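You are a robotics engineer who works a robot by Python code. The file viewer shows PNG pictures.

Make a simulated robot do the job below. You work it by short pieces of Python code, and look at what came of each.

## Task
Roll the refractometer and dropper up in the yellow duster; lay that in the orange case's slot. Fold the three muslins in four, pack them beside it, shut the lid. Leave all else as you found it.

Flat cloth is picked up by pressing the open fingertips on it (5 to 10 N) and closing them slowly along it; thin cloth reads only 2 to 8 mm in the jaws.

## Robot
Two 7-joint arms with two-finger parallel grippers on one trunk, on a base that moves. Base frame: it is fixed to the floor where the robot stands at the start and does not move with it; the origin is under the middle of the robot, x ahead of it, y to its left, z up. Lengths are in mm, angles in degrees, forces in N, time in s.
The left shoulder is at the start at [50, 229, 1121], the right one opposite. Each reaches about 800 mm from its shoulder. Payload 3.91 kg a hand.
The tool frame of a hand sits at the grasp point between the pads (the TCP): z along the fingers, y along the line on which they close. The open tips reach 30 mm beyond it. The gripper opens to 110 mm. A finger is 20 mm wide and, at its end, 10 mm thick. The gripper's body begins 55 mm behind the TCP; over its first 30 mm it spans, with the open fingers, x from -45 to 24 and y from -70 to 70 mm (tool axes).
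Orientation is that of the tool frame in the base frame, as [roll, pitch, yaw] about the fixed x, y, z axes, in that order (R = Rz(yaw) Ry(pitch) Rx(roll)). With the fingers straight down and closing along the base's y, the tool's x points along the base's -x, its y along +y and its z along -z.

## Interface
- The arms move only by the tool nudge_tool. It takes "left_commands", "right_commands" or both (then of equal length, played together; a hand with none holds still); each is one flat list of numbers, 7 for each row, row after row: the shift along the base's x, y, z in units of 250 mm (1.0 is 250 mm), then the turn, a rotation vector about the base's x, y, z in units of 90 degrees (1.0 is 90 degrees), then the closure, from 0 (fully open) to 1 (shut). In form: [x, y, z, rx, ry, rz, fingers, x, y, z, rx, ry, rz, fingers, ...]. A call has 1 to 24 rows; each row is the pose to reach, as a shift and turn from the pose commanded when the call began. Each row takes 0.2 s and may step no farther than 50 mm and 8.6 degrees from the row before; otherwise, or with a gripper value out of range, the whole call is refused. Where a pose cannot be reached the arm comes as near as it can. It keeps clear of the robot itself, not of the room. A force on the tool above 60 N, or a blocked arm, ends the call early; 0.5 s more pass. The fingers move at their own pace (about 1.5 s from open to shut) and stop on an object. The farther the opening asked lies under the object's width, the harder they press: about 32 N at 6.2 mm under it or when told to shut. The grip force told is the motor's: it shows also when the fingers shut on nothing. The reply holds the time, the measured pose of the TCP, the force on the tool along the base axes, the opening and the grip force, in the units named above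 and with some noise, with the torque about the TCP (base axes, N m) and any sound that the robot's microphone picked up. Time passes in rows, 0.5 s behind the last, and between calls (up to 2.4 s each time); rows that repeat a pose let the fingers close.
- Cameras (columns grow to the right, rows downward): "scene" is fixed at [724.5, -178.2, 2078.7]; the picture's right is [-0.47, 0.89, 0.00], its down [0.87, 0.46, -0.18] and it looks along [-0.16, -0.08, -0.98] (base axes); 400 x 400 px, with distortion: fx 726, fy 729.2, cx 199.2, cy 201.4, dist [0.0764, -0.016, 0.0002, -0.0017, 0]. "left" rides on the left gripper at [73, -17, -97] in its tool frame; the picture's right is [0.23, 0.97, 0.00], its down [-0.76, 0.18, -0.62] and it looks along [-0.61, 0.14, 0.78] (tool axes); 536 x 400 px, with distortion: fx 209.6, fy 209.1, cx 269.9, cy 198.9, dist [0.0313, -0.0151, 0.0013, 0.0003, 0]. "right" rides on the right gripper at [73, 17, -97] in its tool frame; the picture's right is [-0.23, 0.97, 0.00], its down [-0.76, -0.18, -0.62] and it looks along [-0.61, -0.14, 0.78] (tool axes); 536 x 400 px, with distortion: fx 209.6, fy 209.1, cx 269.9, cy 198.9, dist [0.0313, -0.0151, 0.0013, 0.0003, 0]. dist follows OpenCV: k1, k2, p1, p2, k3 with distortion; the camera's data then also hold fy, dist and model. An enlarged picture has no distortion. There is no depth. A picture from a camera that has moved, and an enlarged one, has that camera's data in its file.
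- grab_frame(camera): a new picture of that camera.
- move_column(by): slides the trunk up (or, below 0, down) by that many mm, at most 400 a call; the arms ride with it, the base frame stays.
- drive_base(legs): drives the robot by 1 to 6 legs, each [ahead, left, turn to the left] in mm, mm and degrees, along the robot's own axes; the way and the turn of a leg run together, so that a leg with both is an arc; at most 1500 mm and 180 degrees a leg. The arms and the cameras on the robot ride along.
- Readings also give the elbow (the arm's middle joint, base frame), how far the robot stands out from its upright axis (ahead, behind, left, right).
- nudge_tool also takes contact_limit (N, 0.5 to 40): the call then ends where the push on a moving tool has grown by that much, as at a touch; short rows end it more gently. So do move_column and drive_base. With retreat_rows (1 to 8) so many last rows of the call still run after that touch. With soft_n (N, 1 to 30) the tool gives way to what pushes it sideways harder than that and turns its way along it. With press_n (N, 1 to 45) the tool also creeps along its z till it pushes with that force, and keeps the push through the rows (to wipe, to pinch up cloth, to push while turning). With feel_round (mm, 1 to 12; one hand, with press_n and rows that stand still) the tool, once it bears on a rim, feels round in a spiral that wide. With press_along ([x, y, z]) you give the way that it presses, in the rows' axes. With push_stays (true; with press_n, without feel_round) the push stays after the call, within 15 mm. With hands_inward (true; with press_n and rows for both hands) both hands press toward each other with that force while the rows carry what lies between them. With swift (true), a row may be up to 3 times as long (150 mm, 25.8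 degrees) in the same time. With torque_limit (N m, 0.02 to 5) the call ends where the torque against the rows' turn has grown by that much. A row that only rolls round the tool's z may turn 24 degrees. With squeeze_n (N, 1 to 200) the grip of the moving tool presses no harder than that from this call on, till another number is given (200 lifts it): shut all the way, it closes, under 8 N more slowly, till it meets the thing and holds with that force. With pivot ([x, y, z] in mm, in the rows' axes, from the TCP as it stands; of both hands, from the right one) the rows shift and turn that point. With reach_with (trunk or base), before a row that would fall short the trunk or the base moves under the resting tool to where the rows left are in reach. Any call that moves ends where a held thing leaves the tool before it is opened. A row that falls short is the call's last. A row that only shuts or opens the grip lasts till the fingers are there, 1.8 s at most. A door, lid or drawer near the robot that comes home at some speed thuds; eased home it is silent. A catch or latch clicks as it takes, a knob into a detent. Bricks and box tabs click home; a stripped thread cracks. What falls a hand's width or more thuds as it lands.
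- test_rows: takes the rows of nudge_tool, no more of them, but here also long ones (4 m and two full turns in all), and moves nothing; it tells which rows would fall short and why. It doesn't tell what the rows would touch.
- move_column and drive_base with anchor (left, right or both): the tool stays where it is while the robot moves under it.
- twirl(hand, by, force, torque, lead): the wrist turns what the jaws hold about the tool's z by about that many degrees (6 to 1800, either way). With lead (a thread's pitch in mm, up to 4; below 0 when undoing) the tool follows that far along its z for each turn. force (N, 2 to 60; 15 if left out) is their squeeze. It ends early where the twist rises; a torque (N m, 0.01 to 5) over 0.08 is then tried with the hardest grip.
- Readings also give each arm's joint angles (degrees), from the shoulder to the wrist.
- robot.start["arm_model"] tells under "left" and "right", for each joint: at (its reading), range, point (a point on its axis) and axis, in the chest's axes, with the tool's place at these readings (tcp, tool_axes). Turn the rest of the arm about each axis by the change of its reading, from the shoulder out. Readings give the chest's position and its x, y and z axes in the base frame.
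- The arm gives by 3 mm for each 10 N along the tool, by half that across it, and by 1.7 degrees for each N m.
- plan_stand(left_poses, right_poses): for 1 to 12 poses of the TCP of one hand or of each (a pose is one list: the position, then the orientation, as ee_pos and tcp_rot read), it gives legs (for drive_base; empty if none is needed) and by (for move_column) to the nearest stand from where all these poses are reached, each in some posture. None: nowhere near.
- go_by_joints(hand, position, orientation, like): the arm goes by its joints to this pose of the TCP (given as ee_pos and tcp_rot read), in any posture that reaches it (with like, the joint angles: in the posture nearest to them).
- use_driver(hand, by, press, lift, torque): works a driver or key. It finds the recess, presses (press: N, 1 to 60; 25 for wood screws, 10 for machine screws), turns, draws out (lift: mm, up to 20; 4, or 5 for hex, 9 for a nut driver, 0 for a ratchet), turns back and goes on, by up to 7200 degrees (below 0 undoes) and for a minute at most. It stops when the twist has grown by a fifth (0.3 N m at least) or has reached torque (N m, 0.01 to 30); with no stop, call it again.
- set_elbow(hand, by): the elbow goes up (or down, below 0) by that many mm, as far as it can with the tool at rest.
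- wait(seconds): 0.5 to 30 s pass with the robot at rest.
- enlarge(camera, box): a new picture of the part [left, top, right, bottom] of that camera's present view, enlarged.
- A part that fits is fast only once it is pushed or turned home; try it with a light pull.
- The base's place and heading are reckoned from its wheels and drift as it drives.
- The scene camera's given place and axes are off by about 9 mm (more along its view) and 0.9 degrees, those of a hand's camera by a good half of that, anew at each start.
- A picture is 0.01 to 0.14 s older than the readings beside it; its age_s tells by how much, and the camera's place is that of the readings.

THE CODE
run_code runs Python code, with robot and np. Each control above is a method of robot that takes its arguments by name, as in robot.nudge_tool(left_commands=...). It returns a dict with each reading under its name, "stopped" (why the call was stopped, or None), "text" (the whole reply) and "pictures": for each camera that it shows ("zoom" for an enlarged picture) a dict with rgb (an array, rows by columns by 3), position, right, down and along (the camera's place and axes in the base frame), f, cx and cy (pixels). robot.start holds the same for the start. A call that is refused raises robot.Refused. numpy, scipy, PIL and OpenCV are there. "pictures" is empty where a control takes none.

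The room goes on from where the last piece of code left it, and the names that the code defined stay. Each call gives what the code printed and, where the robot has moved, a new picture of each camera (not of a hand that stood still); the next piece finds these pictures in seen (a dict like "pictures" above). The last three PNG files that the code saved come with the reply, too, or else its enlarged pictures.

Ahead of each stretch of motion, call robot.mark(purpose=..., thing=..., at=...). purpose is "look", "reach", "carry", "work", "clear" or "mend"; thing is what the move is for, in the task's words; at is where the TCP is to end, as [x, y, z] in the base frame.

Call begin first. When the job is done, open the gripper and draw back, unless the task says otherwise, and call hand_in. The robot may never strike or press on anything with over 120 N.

Request:
begin()

```text
The code runs in /workdir/runs/start0.
t: 0.0
left_ee_pos: [465.5, -12.0, 1055.8]
left_tcp_rot: [180.0, -0.2, -180.0]
left_force: [0.0, 0.0, 0.0]
left_ft_torque: [0.0, 0.0, 0.0]
left_gripper_width: 110.1
left_finger_force: 0.1
left_joint angles: [112.0, 9.3, -97.5, 78.7, -67.8, 90.9, -111.8]
left_elbow: [337.8, 259.0, 1234.9]
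right_ee_pos: [268.8, -404.8, 1083.5]
right_tcp_rot: [180.0, -0.4, -179.8]
right_force: [0.0, 0.0, 0.0]
right_ft_torque: [0.0, 0.0, 0.0]
right_gripper_width: 110.1
right_finger_force: 0.1
right_joint angles: [45.0, 105.0, -19.2, 124.3, -65.2, 105.6, -150.7]
right_elbow: [11.0, -530.1, 1186.9]
trunk travel left (down, up): [-341.0, 162.0]
robot x, y, heading: [1.6, -0.7, 0.1]
stands out: [510.0, 300.0, 320.0, 600.0]
chest position: [0.1, -0.2, 1121.0]
chest axes: [[1.0, 0.0, 0.0], [0.0, 1.0, 0.0], [0.0, 0.0, 1.0]]
at 0 s; pictures: scene, right, left
```

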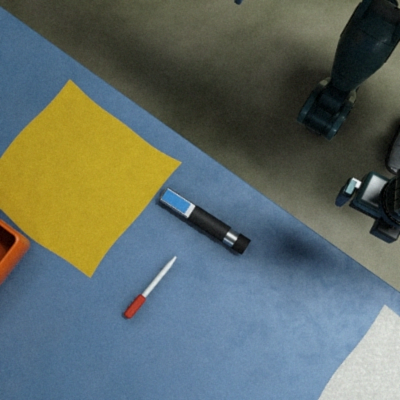

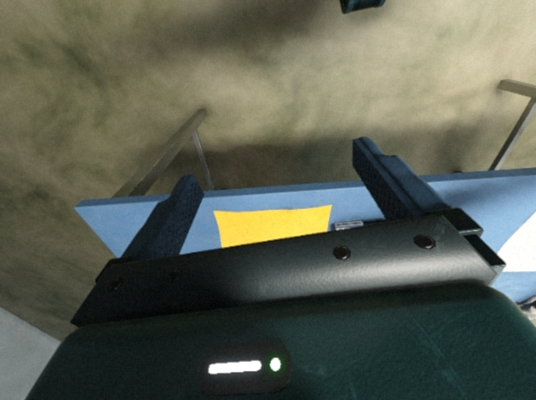

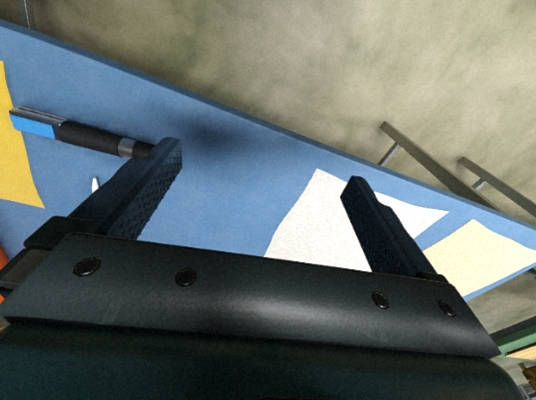

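```python
import json
s=robot.start
for k,v in s.items():
    if k=='pictures':
        for c,p in v.items():
            print(c,{kk:(vv if kk!='rgb' else vv.shape) for kk,vv in p.items()})
    else: print(k,v)
from PIL import Image
for c in ['scene','left','right']:
    im=Image.fromarray(s['pictures'][c]['rgb']); im=im.resize((im.width*2,im.height*2),Image.LANCZOS); im.save(f'{c}0.png')
```

```text
stopped None
text t: 0.0
left_ee_pos: [465.5, -12.0, 1055.8]
left_tcp_rot: [180.0, -0.2, -180.0]
left_force: [0.0, 0.0, 0.0]
left_ft_torque: [0.0, 0.0, 0.0]
left_gripper_width: 110.1
left_finger_force: 0.1
left_joint angles: [112.0, 9.3, -97.5, 78.7, -67.8, 90.9, -111.8]
left_elbow: [337.8, 259.0, 1234.9]
right_ee_pos: [268.8, -404.8, 1083.5]
right_tcp_rot: [180.0, -0.4, -179.8]
right_force: [0.0, 0.0, 0.0]
right_ft_torque: [0.0, 0.0, 0.0]
right_gripper_width: 110.1
right_finger_force: 0.1
right_joint angles: [45.0, 105.0, -19.2, 124.3, -65.2, 105.6, -150.7]
right_elbow: [11.0, -530.1, 1186.9]
trunk travel left (down, up): [-341.0, 162.0]
robot x, y, heading: [1.6, -0.7, 0.1]
stands out: [510.0, 300.0, 320.0, 600.0]
chest position: [0.1, -0.2, 1121.0]
chest axes: [[1.0, 0.0, 0.0], [0.0, 1.0, 0.0], [0.0, 0.0, 1.0]]
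t 0.0
left_ee_pos [465.5, -12.0, 1055.8]
left_tcp_rot [180.0, -0.2, -180.0]
left_force [0.0, 0.0, 0.0]
left_ft_torque [0.0, 0.0, 0.0]
left_gripper_width 110.1
left_finger_force 0.1
left_joint angles [112.0, 9.3, -97.5, 78.7, -67.8, 90.9, -111.8]
left_elbow [337.8, 259.0, 1234.9]
right_ee_pos [268.8, -404.8, 1083.5]
right_tcp_rot [180.0, -0.4, -179.8]
right_force [0.0, 0.0, 0.0]
right_ft_torque [0.0, 0.0, 0.0]
right_gripper_width 110.1
right_finger_force 0.1
right_joint angles [45.0, 105.0, -19.2, 124.3, -65.2, 105.6, -150.7]
right_elbow [11.0, -530.1, 1186.9]
trunk travel left (down, up) [-341.0, 162.0]
robot x, y, heading [1.6, -0.7, 0.1]
stands out [510.0, 300.0, 320.0, 600.0]
chest position [0.1, -0.2, 1121.0]
chest axes [[1.0, 0.0, 0.0], [0.0, 1.0, 0.0], [0.0, 0.0, 1.0]]
scene {'position': array([ 724.5, -178.2, 2078.7]), 'right': array([-0.465 ,  0.8853,  0.    ]), 'down': array([ 0.8714,  0.4578, -0.1763]), 'along': array([-0.156 , -0.082 , -0.9843]), 'f': 726.0, 'cx': 199.2, 'cy': 201.4, 'fy': 729.2, 'dist': array([ 0.0764, -0.016 ,  0.0002, -0.0017,  0.    ]), 'model': 'radial', 'age_s': 0.045, 'rgb': (400, 400, 3)}
right {'position': array([ 196.5, -388. , 1181.5]), 'right': array([ 0.2245,  0.9744, -0.0011]), 'down': array([ 0.7662, -0.1758,  0.6181]), 'along': array([ 0.6021, -0.1396, -0.7861]), 'f': 209.6, 'cx': 269.9, 'cy': 198.9, 'fy': 209.1, 'dist': array([ 0.0313, -0.0151,  0.0013,  0.0003,  0.    ]), 'model': 'radial', 'age_s': 0.032, 'rgb': (400, 536, 3)}
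left {'position': array([ 391.8,  -28.4, 1153. ]), 'right': array([-0.2271,  0.9739,  0.0015]), 'down': array([0.7638, 0.1771, 0.6206]), 'along': array([ 0.6042,  0.142 , -0.7841]), 'f': 209.6, 'cx': 269.9, 'cy': 198.9, 'fy': 209.1, 'dist': array([ 0.0313, -0.0151,  0.0013,  0.0003,  0.    ]), 'model': 'radial', 'age_s': 0.026, 'rgb': (400, 536, 3)}
arm_model {'left': {'at': [112.02, 9.28, -97.46, 78.75, -67.78, 90.86, -111.82], 'range': [[-66.0, 170.0], [-23.0, 147.0], [-147.0, 147.0], [2.0, 144.0], [-164.0, 164.0], [-115.0, 115.0], [-172.0, 172.0]], 'point': [[50.0, 164.6, 0.0], [50.0, 229.0, 0.0], [135.1, 244.0, 34.4], [337.6, 259.4, 113.5], [390.4, 177.3, 122.3], [466.2, -12.1, 124.9], [466.0, -12.1, 69.9]], 'axis': [[0.0, -1.0, 0.0], [-0.375, 0.0, 0.927], [-0.9149, -0.1612, -0.3701], [0.3524, 0.1281, -0.927], [-0.3716, 0.9283, -0.013], [0.9284, 0.3716, -0.0037], [0.0041, -0.0005, 1.0]], 'slides': [False, False, False, False, False, False, False], 'tcp': [465.4, -12.0, -65.1], 'tool_axes': [[-1.0, 0.0001, 0.0041], [0.0001, 1.0, 0.0005], [-0.0041, 0.0005, -1.0]]}, 'right': {'at': [45.03, 105.03, -19.22, 124.34, -65.2, 105.59, -150.65], 'range': [[-66.0, 170.0], [-23.0, 147.0], [-147.0, 147.0], [2.0, 144.0], [-164.0, 164.0], [-115.0, 115.0], [-172.0, 172.0]], 'point': [[50.0, -164.6, 0.0], [50.0, -229.0, 0.0], [32.9, -318.8, 17.0], [11.0, -530.1, 65.7], [98.7, -501.5, 98.9], [270.1, -404.7, 152.5], [269.7, -404.7, 97.5]], 'axis': [[0.0, -1.0, 0.0], [-0.7067, 0.0, -0.7075], [-0.1835, -0.9658, 0.1833], [-0.4124, 0.2449, 0.8774], [0.8403, 0.4742, 0.2626], [-0.4924, 0.8704, 0.0037], [-0.0073, 0.0001, -1.0]], 'slides': [False, False, False, False, False, False, False], 'tcp': [268.7, -404.7, -37.5], 'tool_axes': [[-1.0, -0.0026, 0.0073], [-0.0026, 1.0, 0.0001], [-0.0073, 0.0001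, -1.0]]}}
at 0 s; pictures: scene0.png, left0.png, right0.png
```

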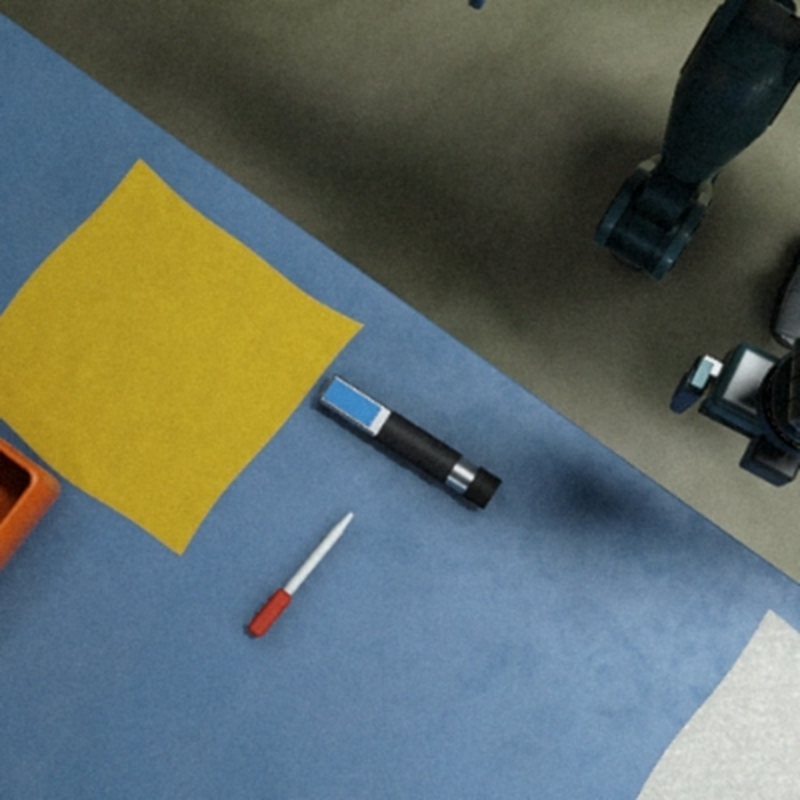

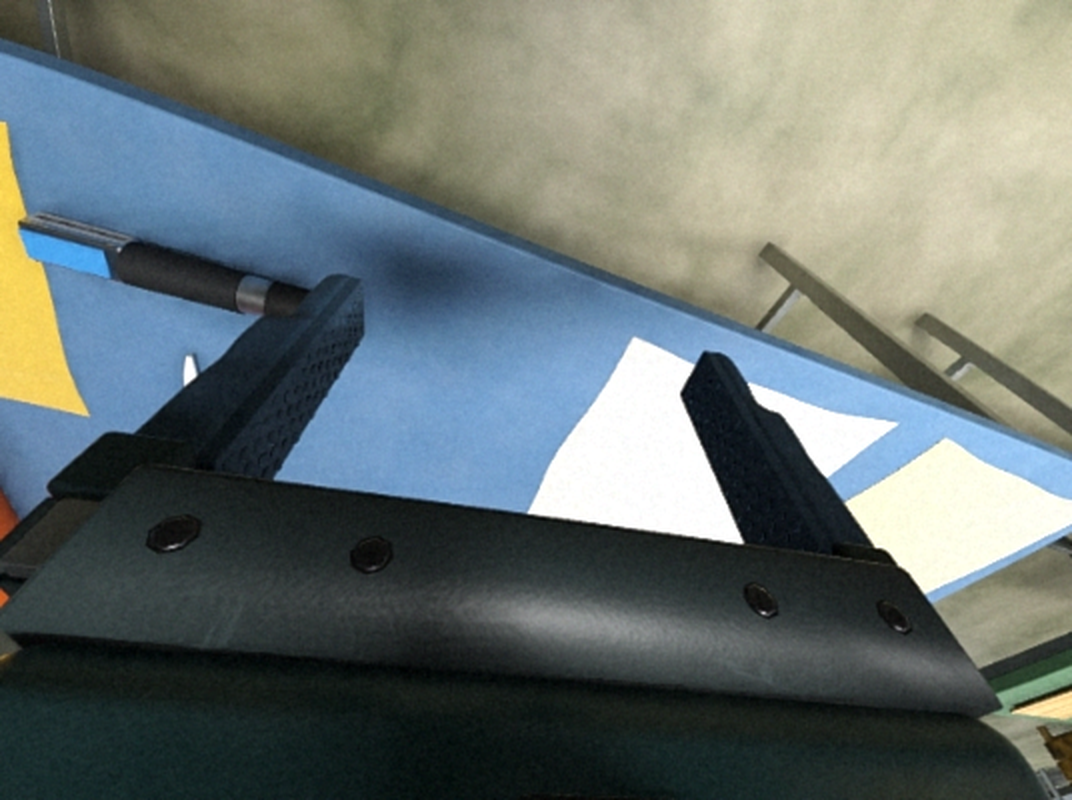

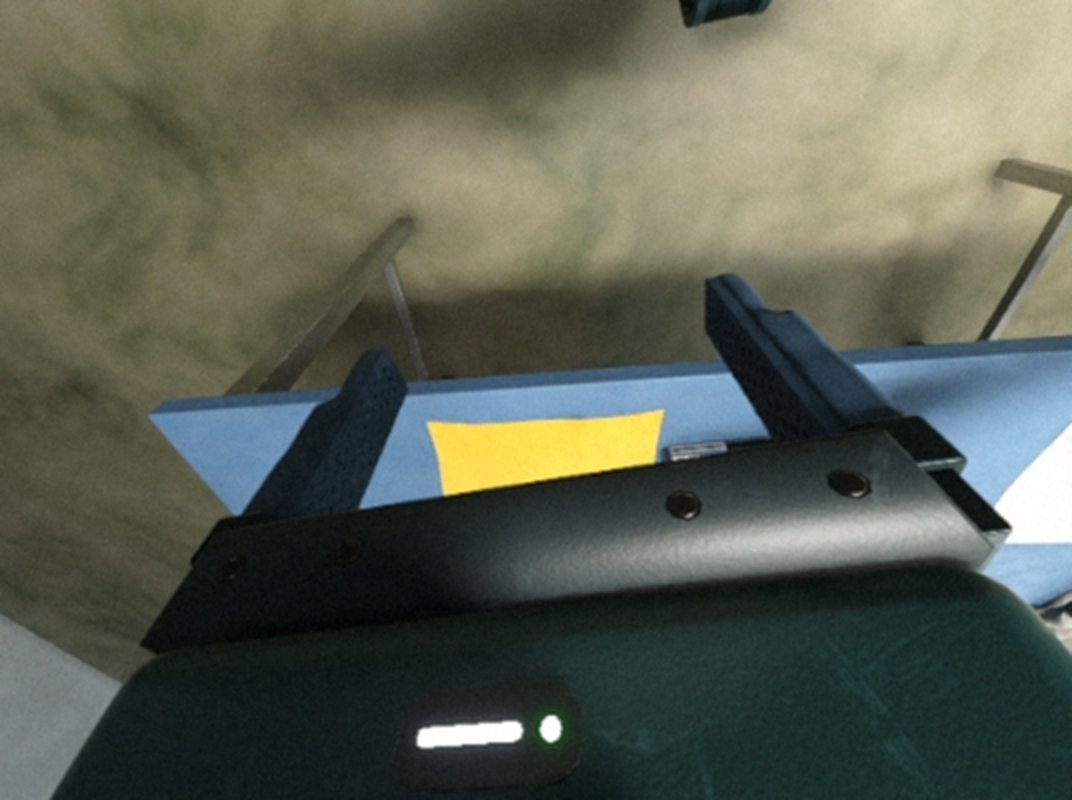

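```python
import cv2, time
from scipy.spatial.transform import Rotation as Rot
np.set_printoptions(precision=1,suppress=True)
def Kof(p):
    return np.array([[p['f'],0,p['cx']],[0,p.get('fy',p['f']) or p['f'],p['cy']],[0,0,1.]])
def Dof(p):
    d=p.get('dist',None)
    return np.zeros(5) if d is None else np.array(d,float)
def Rof(p):
    M=np.array([p['right'],p['down'],p['along']],float).T
    U,_,Vt=np.linalg.svd(M); return U@Vt
def ray(p,uv):
    n=cv2.undistortPointsIter(np.array([[uv]],float),Kof(p),Dof(p),None,None,(3,50,1e-9))[0,0]
    d=Rof(p)@np.array([n[0],n[1],1.]); return np.array(p['position'],float),d/np.linalg.norm(d)
def onz(p,uv,z):
    o,d=ray(p,uv); return o+d*(z-o[2])/d[2]
def proj(p,X):
    X=np.atleast_2d(np.array(X,float)); c=(X-np.array(p['position']))@Rof(p)
    uv,_=cv2.projectPoints(c,np.zeros(3),np.zeros(3),Kof(p),Dof(p)); return uv[:,0]
def tri(*obs):
    A=np.zeros((3,3));b=np.zeros(3);rs=[]
    for p,uv in obs:
        o,d=ray(p,uv);M=np.eye(3)-np.outer(d,d);A+=M;b+=M@o;rs.append((o,M))
    X=np.linalg.solve(A,b);return X,[round(float(np.linalg.norm(M@(X-o))),1) for o,M in rs]
P0=s['pictures']; S,L,R=P0['scene'],P0['left'],P0['right']
h=lambda u,v:((u-0.5)/2,(v-0.5)/2)
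print('duster near-left',tri((S,h(363,324)),(L,h(6,122)),(R,h(664,409))))
print('duster near-right',tri((S,h(139,158)),(R,h(427,421))))
print('duster far-left',tri((S,h(182,555)),(L,h(90,416))))
print('muslin',tri((S,h(771,609)),(L,h(634,337))))
print('dropper tip',tri((S,h(351,514)),(L,h(191,354))))
```

```text
duster near-left (array([ 485.6, -332.7,  857.7]), [6.8, 3.1, 4.6])
duster near-right (array([ 446.9, -573.6,  859.1]), [8.2, 8.2])
duster far-left (array([ 731.9, -377.5,  855.3]), [4.7, 4.7])
muslin (array([539.3,  77.4, 862.2]), [4.9, 4.9])
dropper tip (array([ 636.2, -268. ,  857.3]), [4.8, 4.8])
at 0 s; pictures: none, as the robot has not moved
```

```python
def ortho(p,z,x0,x1,y0,y1,sc=1.0,grid=50,name=None):
    # image: up = +x, left = +y (robot's view)
    xs=np.arange(x1,x0,-1/sc); ys=np.arange(y1,y0,-1/sc)
    Y,X=np.meshgrid(ys,xs); Pw=np.stack([X,Y,np.full_like(X,z)],-1).reshape(-1,3)
    c=(Pw-np.array(p['position']))@Rof(p)
    ok=c[:,2]>1e-3
    xn=c[:,0]/np.maximum(c[:,2],1e-3); yn=c[:,1]/np.maximum(c[:,2],1e-3)
    r2=xn**2+yn**2; ok&=r2<3.2
    k1,k2,p1,p2,k3=Dof(p); rad=1+k1*r2+k2*r2**2+k3*r2**3
    xd=xn*rad+2*p1*xn*yn+p2*(r2+2*xn*xn); yd=yn*rad+p1*(r2+2*yn*yn)+2*p2*xn*yn
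    K=Kof(p); u=K[0,0]*xd+K[0,2]; v=K[1,1]*yd+K[1,2]
    u[~ok]=-10; v[~ok]=-10
    im=cv2.remap(np.ascontiguousarray(p['rgb']),u.reshape(X.shape).astype(np.float32),v.reshape(X.shape).astype(np.float32),cv2.INTER_CUBIC)
    if grid:
        ov=im.copy()
        for x in range(int(np.ceil(x0/grid))*grid,int(x1)+1,grid):
            r=int(round((x1-x)*sc)); cv2.line(ov,(0,r),(im.shape[1],r),(255,255,255),1)
        for y in range(int(np.ceil(y0/grid))*grid,int(y1)+1,grid):
            cc=int(round((y1-y)*sc)); cv2.line(ov,(cc,0),(cc,im.shape[0]),(255,255,255),1)
        im=cv2.addWeighted(ov,0.25,im,0.75,0)
        for x in range(int(np.ceil(x0/grid))*grid,int(x1)+1,grid):
            r=int(round((x1-x)*sc)); cv2.putText(im,str(x),(2,r-2),cv2.FONT_HERSHEY_SIMPLEX,0.4,(255,60,255),1)
        for y in range(int(np.ceil(y0/grid))*grid,int(y1)+1,grid):
            cc=int(round((y1-y)*sc)); cv2.putText(im,str(y),(cc+2,12),cv2.FONT_HERSHEY_SIMPLEX,0.4,(255,60,255),1)
    if name: Image.fromarray(im).save(name)
    return im
ortho(S,857,200,1050,-800,250,1.0,name='o_s.png')
ortho(L,857,300,1300,-600,1200,0.7,grid=100,name='o_l.png')
ortho(R,857,300,1300,-1100,700,0.7,grid=100,name='o_r.png');
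```

```text
at 0 s; pictures: o_s.png, o_l.png, o_r.png
```

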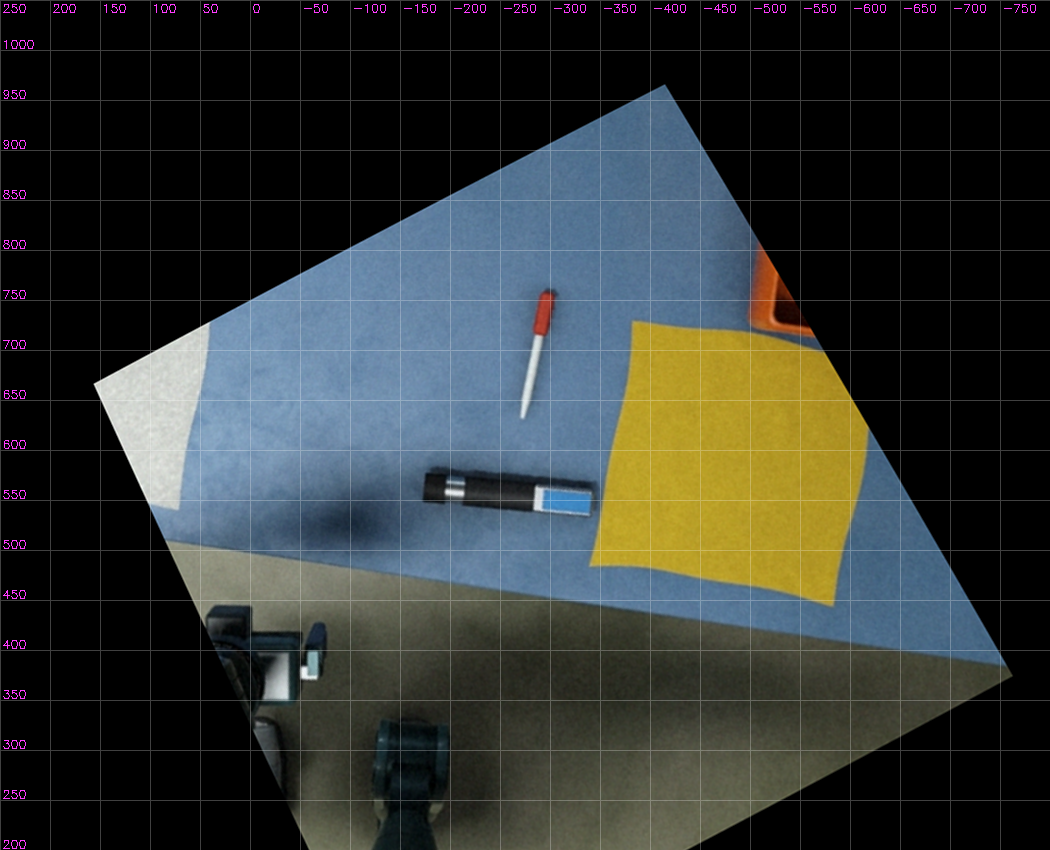

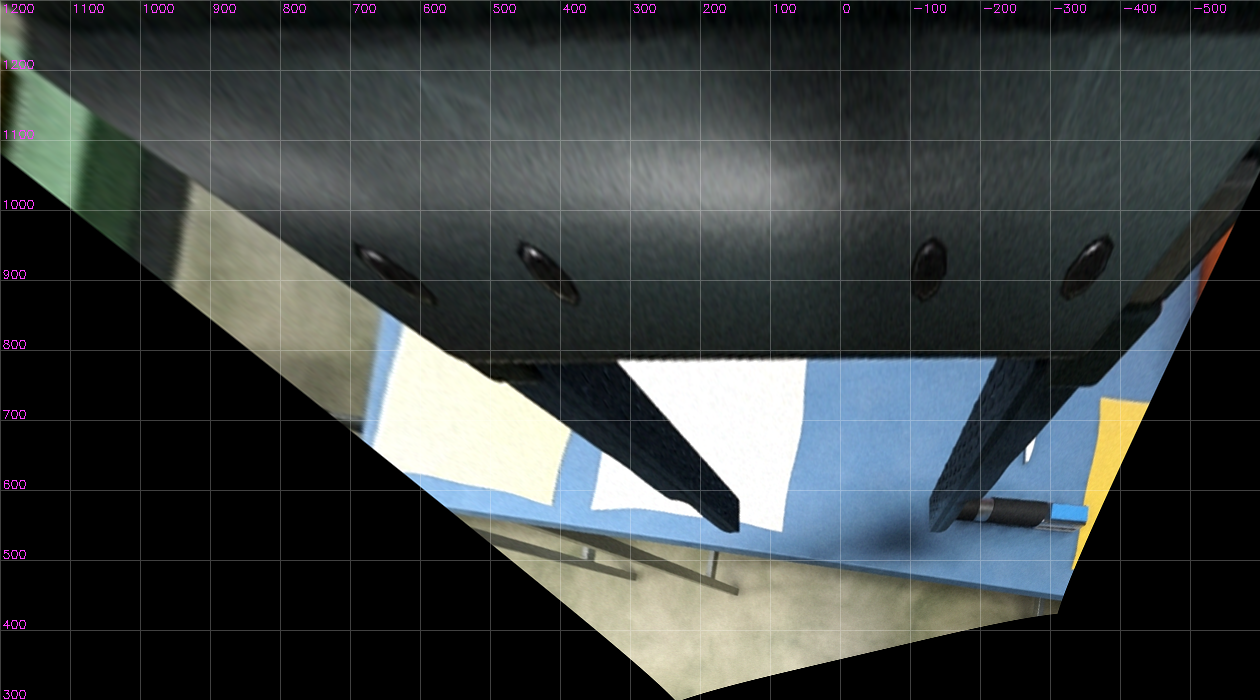

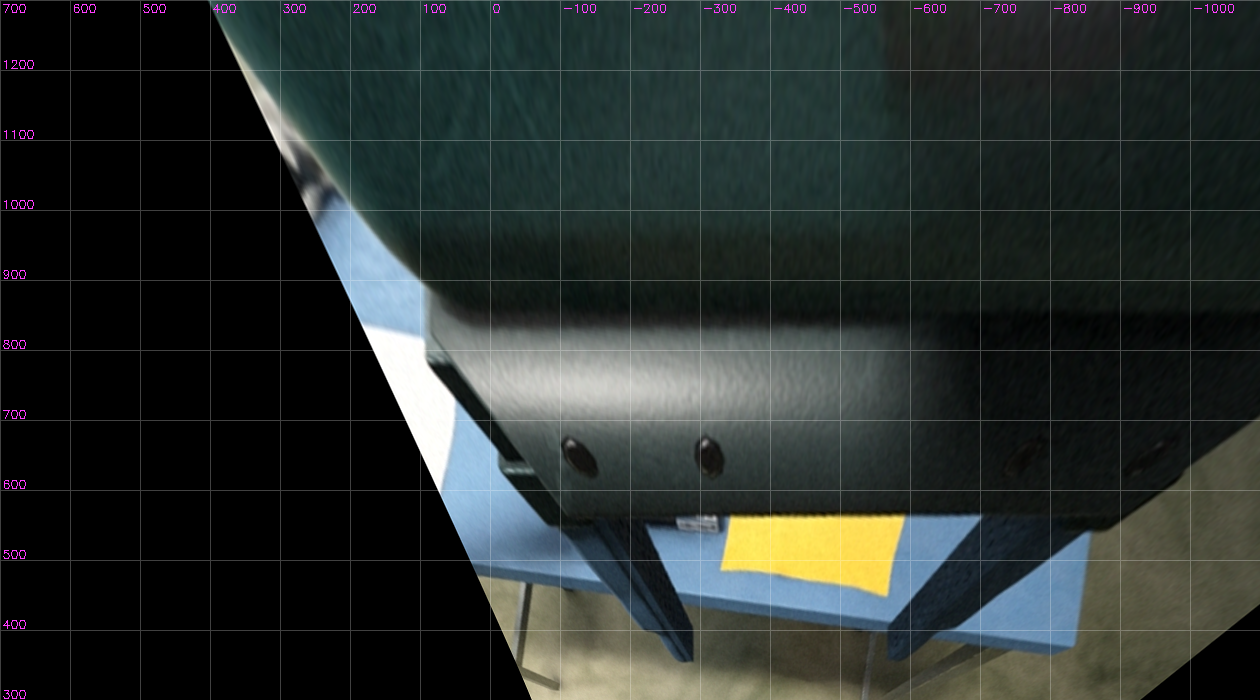

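```python
r1=robot.enlarge(camera='right',box=[456,220,536,340])
r2=robot.enlarge(camera='scene',box=[0,190,100,310])
r3=robot.enlarge(camera='scene',box=[110,160,280,330])
print({k:(v if k!='rgb' else v.shape) for k,v in r1['pictures']['zoom'].items()})
print(r1['text'])
```

```text
{'position': array([ 196.5, -388. , 1181.5]), 'right': array([ 0.2,  1. , -0. ]), 'down': array([ 0.8, -0.2,  0.6]), 'along': array([ 0.6, -0.1, -0.8]), 'f': 691.3, 'cx': -394.3, 'cy': -67.7, 'age_s': 0.032, 'rgb': (396, 536, 3)}
3.30 times; it has an f, cx and cy of its own
at 0 s; pictures: 002_zoom.png, 003_zoom.png, 004_zoom.png
```

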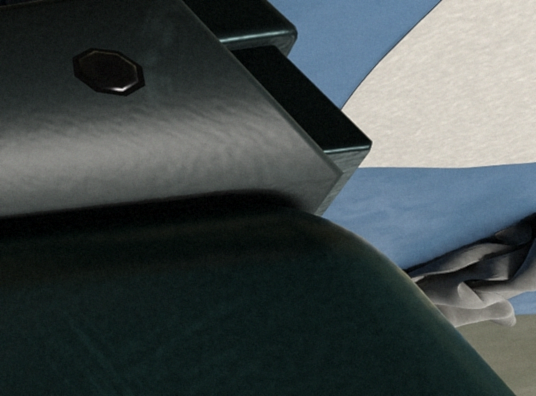

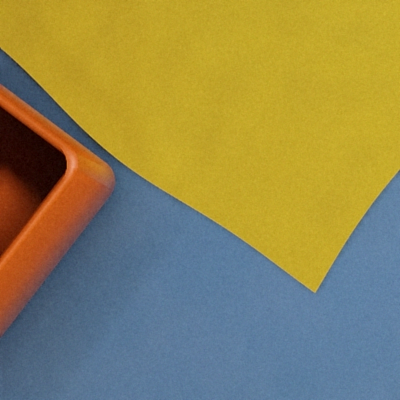

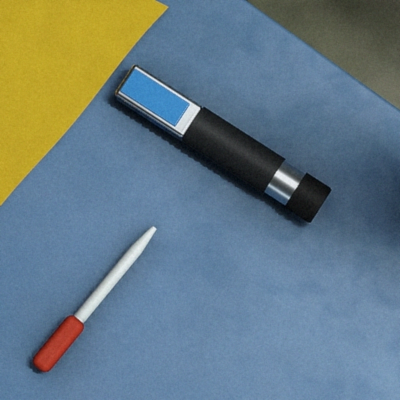

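```python
TH=np.radians(-8.4)
U=np.array([np.cos(TH),np.sin(TH),0]); V=np.array([-np.sin(TH),np.cos(TH),0]); Z=np.array([0,0,1.])
def T(X): X=np.array(X,float); return np.array([X@U,X@V,X[2]])
def W(u,v,z): return U*u+V*v+Z*z
for n,p,uv in [('R foot1',R,h(410,222)),('R foot2',R,h(1000,168)),('L foot1',L,h(765,248)),('L foot2',L,h(920,318)),('L x',L,h(55,30)),('R cross1',R,h(392,265)),('R cross2',R,h(1065,197)),('L cross1',L,h(795,290)),('L cross2',L,h(965,362))]:
    print(n,[T(onz(p,uv,z)) for z in (20,200)])
print('tri foot',tri((R,h(1000,168)),(L,h(765,248))))
print('knee',tri((S,h(632,262)),(R,h(728,20))))
print('edge',T(onz(S,h(0,14),857)),T(onz(S,h(800,583),857)),T(onz(R,h(150,413),857)),T(onz(L,h(1072,540),857)))
for n,uv in dict(NL=(363,324),NR=(139,158),FL=(182,555),mus=(771,609),case=(60,487)).items(): print(n,T(onz(S,h(*uv),857)))
AM=s['arm_model']
def fk(hand,q,allpts=False):
    m=AM[hand]; Rm=np.eye(3); t=np.zeros(3); pts=[]; axs=[]
    for i in range(7):
        a=np.array(m['axis'][i]); a=a/np.linalg.norm(a); p=np.array(m['point'][i])
        pts.append(Rm@p+t); axs.append(Rm@a)
        Ri=Rot.from_rotvec(a*np.radians(q[i]-m['at'][i])).as_matrix()
        t=Rm@(p-Ri@p)+t; Rm=Rm@Ri
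    tcp=Rm@np.array(m['tcp'])+t; Rt=Rm@np.array(m['tool_axes']).T
    return (tcp,Rt,np.array(pts),np.array(axs)) if allpts else (tcp,Rt)
for hd in ('left','right'):
    pts=np.array(AM[hd]['point']); print(np.linalg.norm(pts[3]-pts[1]),np.linalg.norm(pts[5]-pts[3]),np.linalg.norm(np.array(AM[hd]['tcp'])-pts[5]))
```

```text
R foot1 [array([ 543.1, -724.4,   20. ]), array([ 497.9, -667.1,  200. ])]
R foot2 [array([534.8, 742.5,  20. ]), array([490.8, 572.4, 200. ])]
L foot1 [array([529.4, 728.7,  20. ]), array([507.5, 617.6, 200. ])]
L foot2 [array([ 531.5, 1291.6,   20. ]), array([ 509.3, 1091. ,  200. ])]
L x [array([ 693.4, -910.9,   20. ]), array([ 645.5, -761.5,  200. ])]
R cross1 [array([ 652.4, -806.2,   20. ]), array([ 590.2, -736.3,  200. ])]
R cross2 [array([614.1, 949.1,  20. ]), array([557.9, 747. , 200. ])]
L cross1 [array([594.8, 887.9,  20. ]), array([562.5, 751.4, 200. ])]
L cross2 [array([ 592.5, 1560.9,   20. ]), array([ 560.6, 1317.5,  200. ])]
tri foot (array([621.4, 618.5,  62.2]), [0.1, 0.1])
knee (array([ 204.8, -152.9,  480. ]), [0.8, 0.8])
edge [ 492.2 -690.9  857. ] [491.4 159.2 857. ] [ 492.7 -765.5  857. ] [576.8 795.4 857. ]
NL [ 528.4 -265.2  857. ]
NR [ 524.5 -511.6  857. ]
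FL [ 776.6 -270.3  857. ]
mus [523.4 151.7 857. ]
case [ 791.7 -387.8  857. ]
310.676954407629 300.6329489593581 190.00171051861614
310.64239890909937 300.65297271106436 190.00515782472854
at 0 s; pictures: none, as the robot has not moved
```

```python
ST={}  # latest readings
LOG=[]
def upd(r):
    for k,v in r.items():
        if k not in('pictures','text'): ST[k]=v
    LOG.append(r); return r
upd(s)
def base_pose(): return np.array(ST['robot x, y, heading'],float)
def leg_to(u,v,hd=-8.4):
    x,y,a=base_pose(); tgt=W(u,v,0); d=tgt[:2]-[x,y]; turn=hd-a
    am=np.radians(a+turn/2); k=1 if abs(turn)<1e-3 else np.radians(turn/2)/np.sin(np.radians(turn/2))
    return [float(k*(d[0]*np.cos(am)+d[1]*np.sin(am))),float(k*(-d[0]*np.sin(am)+d[1]*np.cos(am))),float(turn)]
lg=leg_to(230,-390); print(lg)
tgtL=W(230+464,-390-11,1056)
robot.mark(purpose='reach',thing='refractometer',at=[float(x) for x in tgtL])
r=upd(robot.drive_base(legs=[lg])); print(r['text'])
```

```text
[199.00120804348177, -405.7621407037066, -8.5]
t: 4.1
left_ee_pos: [627.4, -479.3, 1055.8]
left_tcp_rot: [180.0, -0.2, 171.8]
left_force: [0.2, -0.1, 0.2]
left_ft_torque: [0.02, 0.03, 0.0]
left_gripper_width: 110.1
left_finger_force: 0.1
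left_joint angles: [112.0, 9.3, -97.5, 78.7, -67.8, 90.9, -111.8]
left_elbow: [539.1, -193.0, 1235.2]
right_ee_pos: [376.6, -840.1, 1083.5]
right_tcp_rot: [180.0, -0.4, 171.9]
right_force: [-0.2, -0.1, 0.1]
right_ft_torque: [0.03, -0.02, 0.01]
right_gripper_width: 110.1
right_finger_force: 0.1
right_joint angles: [45.0, 105.0, -19.2, 124.3, -65.2, 105.6, -150.7]
right_elbow: [103.0, -927.9, 1186.9]
trunk travel left (down, up): [-341.0, 162.0]
robot x, y, heading: [169.1, -402.9, -7.8]
stands out: [510.0, 300.0, 320.0, 600.0]
chest position: [168.3, -401.3, 1121.0]
chest axes: [[0.9898, -0.1427, 0.0], [0.1427, 0.9898, -0.0002], [0.0, 0.0002, 1.0]]
at 4 s; pictures: scene, right, left
```

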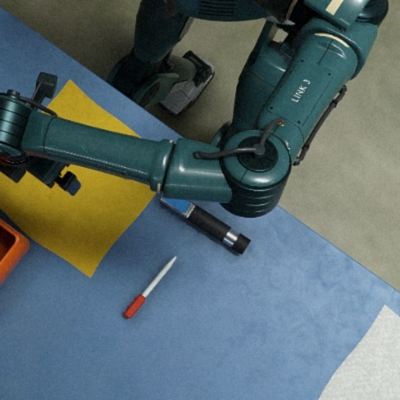

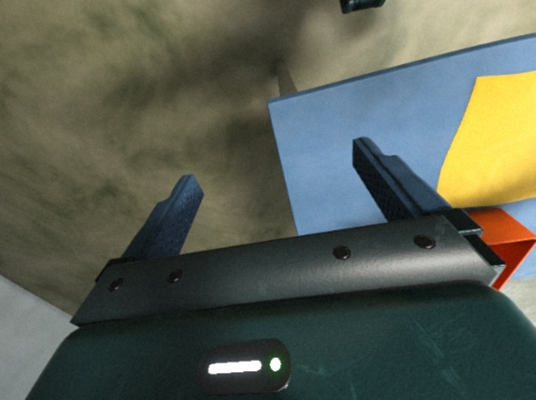

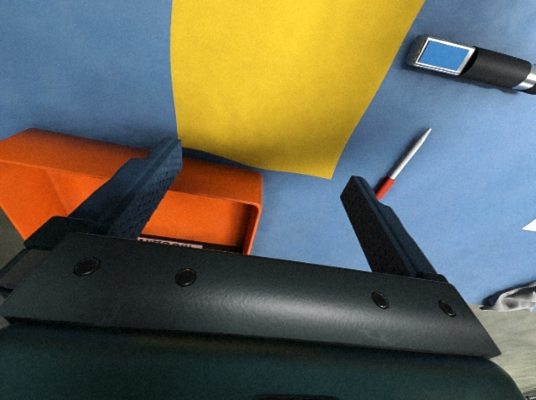

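```python
def orthoT(p,z,u0,u1,v0,v1,sc=1.0,grid=50,name=None):
    q=dict(p); Rz=np.array([U,V,Z])
    q['position']=Rz@np.array(p['position']); 
    for k in('right','down','along'): q[k]=Rz@np.array(p[k])
    return ortho(q,z,u0,u1,v0,v1,sc,grid,name)
def zoom(cam,box,name=None,up=1):
    p=robot.enlarge(camera=cam,box=[int(b) for b in box])['pictures']['zoom']
    if name:
        im=Image.fromarray(p['rgb']); im.resize((int(im.width*up),int(im.height*up)),Image.LANCZOS).save(name)
    return p
def hires(cam,n=3,box=None,name=None):
    # stitch enlarged tiles into one distortion-free picture
    p0=robot.grab_frame(camera=cam)['pictures'][cam]; H,Wd=p0['rgb'].shape[:2]
    if box is None: box=[0,0,Wd,H]
    tw,th=Wd/n,H/n
    nx=int(np.ceil((box[2]-box[0])/(tw*0.92))); ny=int(np.ceil((box[3]-box[1])/(th*0.92)))
    f=p0['f']*n; cx=(p0['cx']-box[0])*n; cy=(p0['cy']-box[1])*n
    out=np.zeros((int((box[3]-box[1])*n),int((box[2]-box[0])*n),3),np.uint8)
    Kn=np.array([[f,0,cx],[0,f,cy],[0,0,1]]); R0=Rof(p0)
    for y in np.linspace(box[1],max(box[1],box[3]-th),ny):
        for x in np.linspace(box[0],max(box[0],box[2]-tw),nx):
            x=min(x,Wd-tw); y=min(y,H-th)
            z=zoom(cam,[x,y,min(Wd,x+tw+1),min(H,y+th+1)])
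            Hm=Kn@R0.T@Rof(z)@np.linalg.inv(Kof(z))
            w=cv2.warpPerspective(z['rgb'],Hm,out.shape[1::-1],flags=cv2.INTER_LINEAR,borderMode=cv2.BORDER_REPLICATE)
            m=cv2.warpPerspective(np.ones(z['rgb'].shape[:2],np.uint8),Hm,out.shape[1::-1],flags=cv2.INTER_NEAREST)>0
            out[m]=w[m]
    q=dict(position=p0['position'],right=p0['right'],down=p0['down'],along=p0['along'],f=f,cx=cx,cy=cy,rgb=out)
    if name: Image.fromarray(out).save(name)
    return q
L1=hires('left',3,[0,0,536,330],'L1.png'); R1=hires('right',3,[240,0,536,330],'R1.png')
orthoT(L1,857,480,1150,-900,0,1.3,name='oL1.png');
```

```text
at 4 s; pictures: L1.png, R1.png, oL1.png
```

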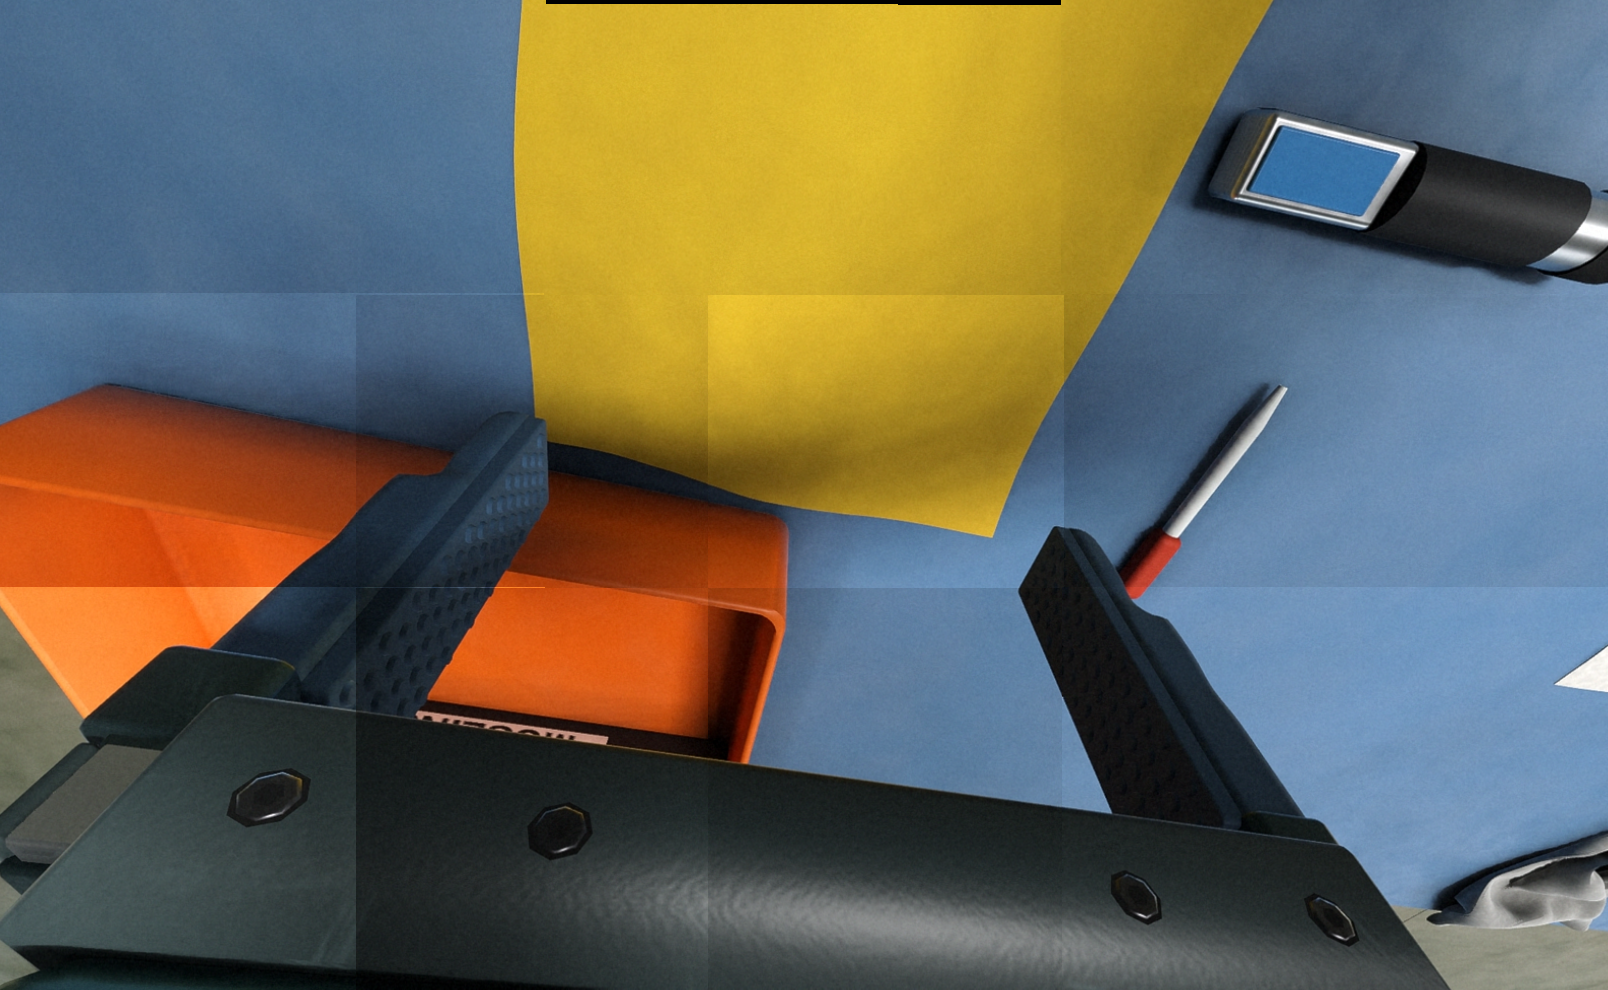

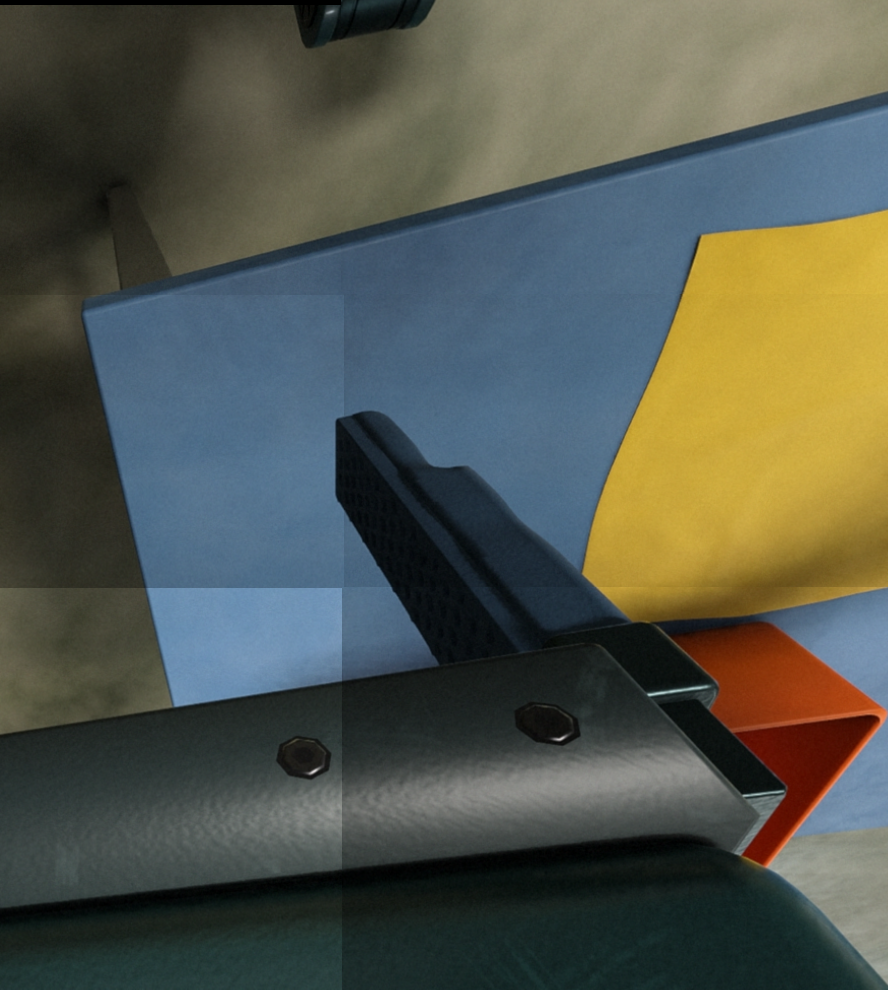

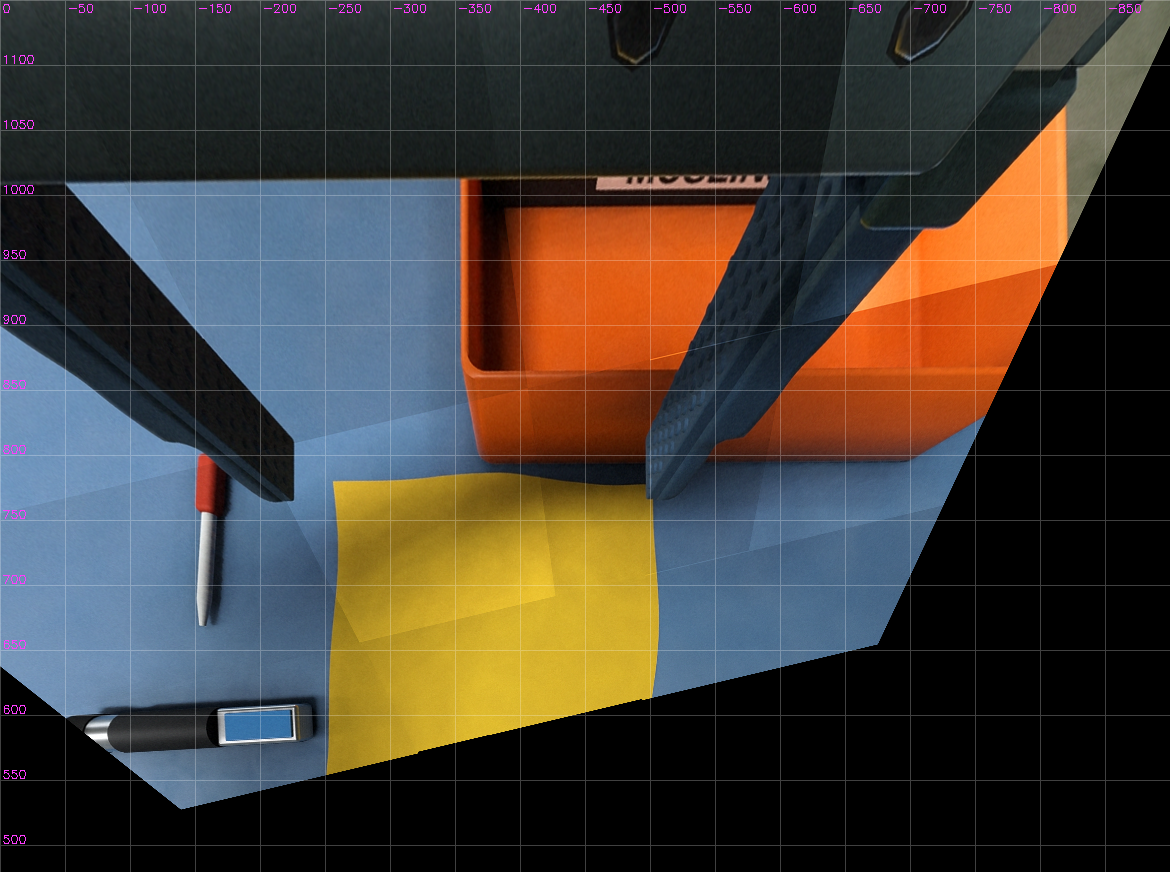

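```python
def pose(hand):
    return np.array(ST[hand+'_ee_pos'],float),Rot.from_euler('xyz',ST[hand+'_tcp_rot'],degrees=True).as_matrix()
pl,Rl=pose('left'); pr,Rr=pose('right')
for y in(-55,55):
    for x in (10,-10):
        print(y,x,proj(L1,pl+Rl@[x,y,30]),proj(R1,pr+Rr@[x,y,30]))
zl=zoom('left',[150,120,210,180],'a.png',1.5); zl2=zoom('left',[320,160,380,220],'b.png',1.5)
for zz,ys in((zl,-55),(zl2,55)):
    print(zz['rgb'].shape,[proj(zz,pl+Rl@[x,ys,30])*1.5 for x in(10,-10)])
S1=hires('scene',4,[100,170,290,330],'S1.png')
```

```text
-55 10 [[563.4 421.7]] [[-146.5  517.3]]
-55 -10 [[564.3 502.5]] [[-110.8  583.1]]
55 10 [[1043.4  522.7]] [[333.5 415.7]]
55 -10 [[1008.  588.]] [[332.7 497. ]]
(396, 536, 3) [array([[473. , 202.1]]), array([[476. , 469.2]])]
(396, 536, 3) [array([[385. , 141.3]]), array([[268.1, 356.4]])]
at 4 s; pictures: a.png, b.png, S1.png
```

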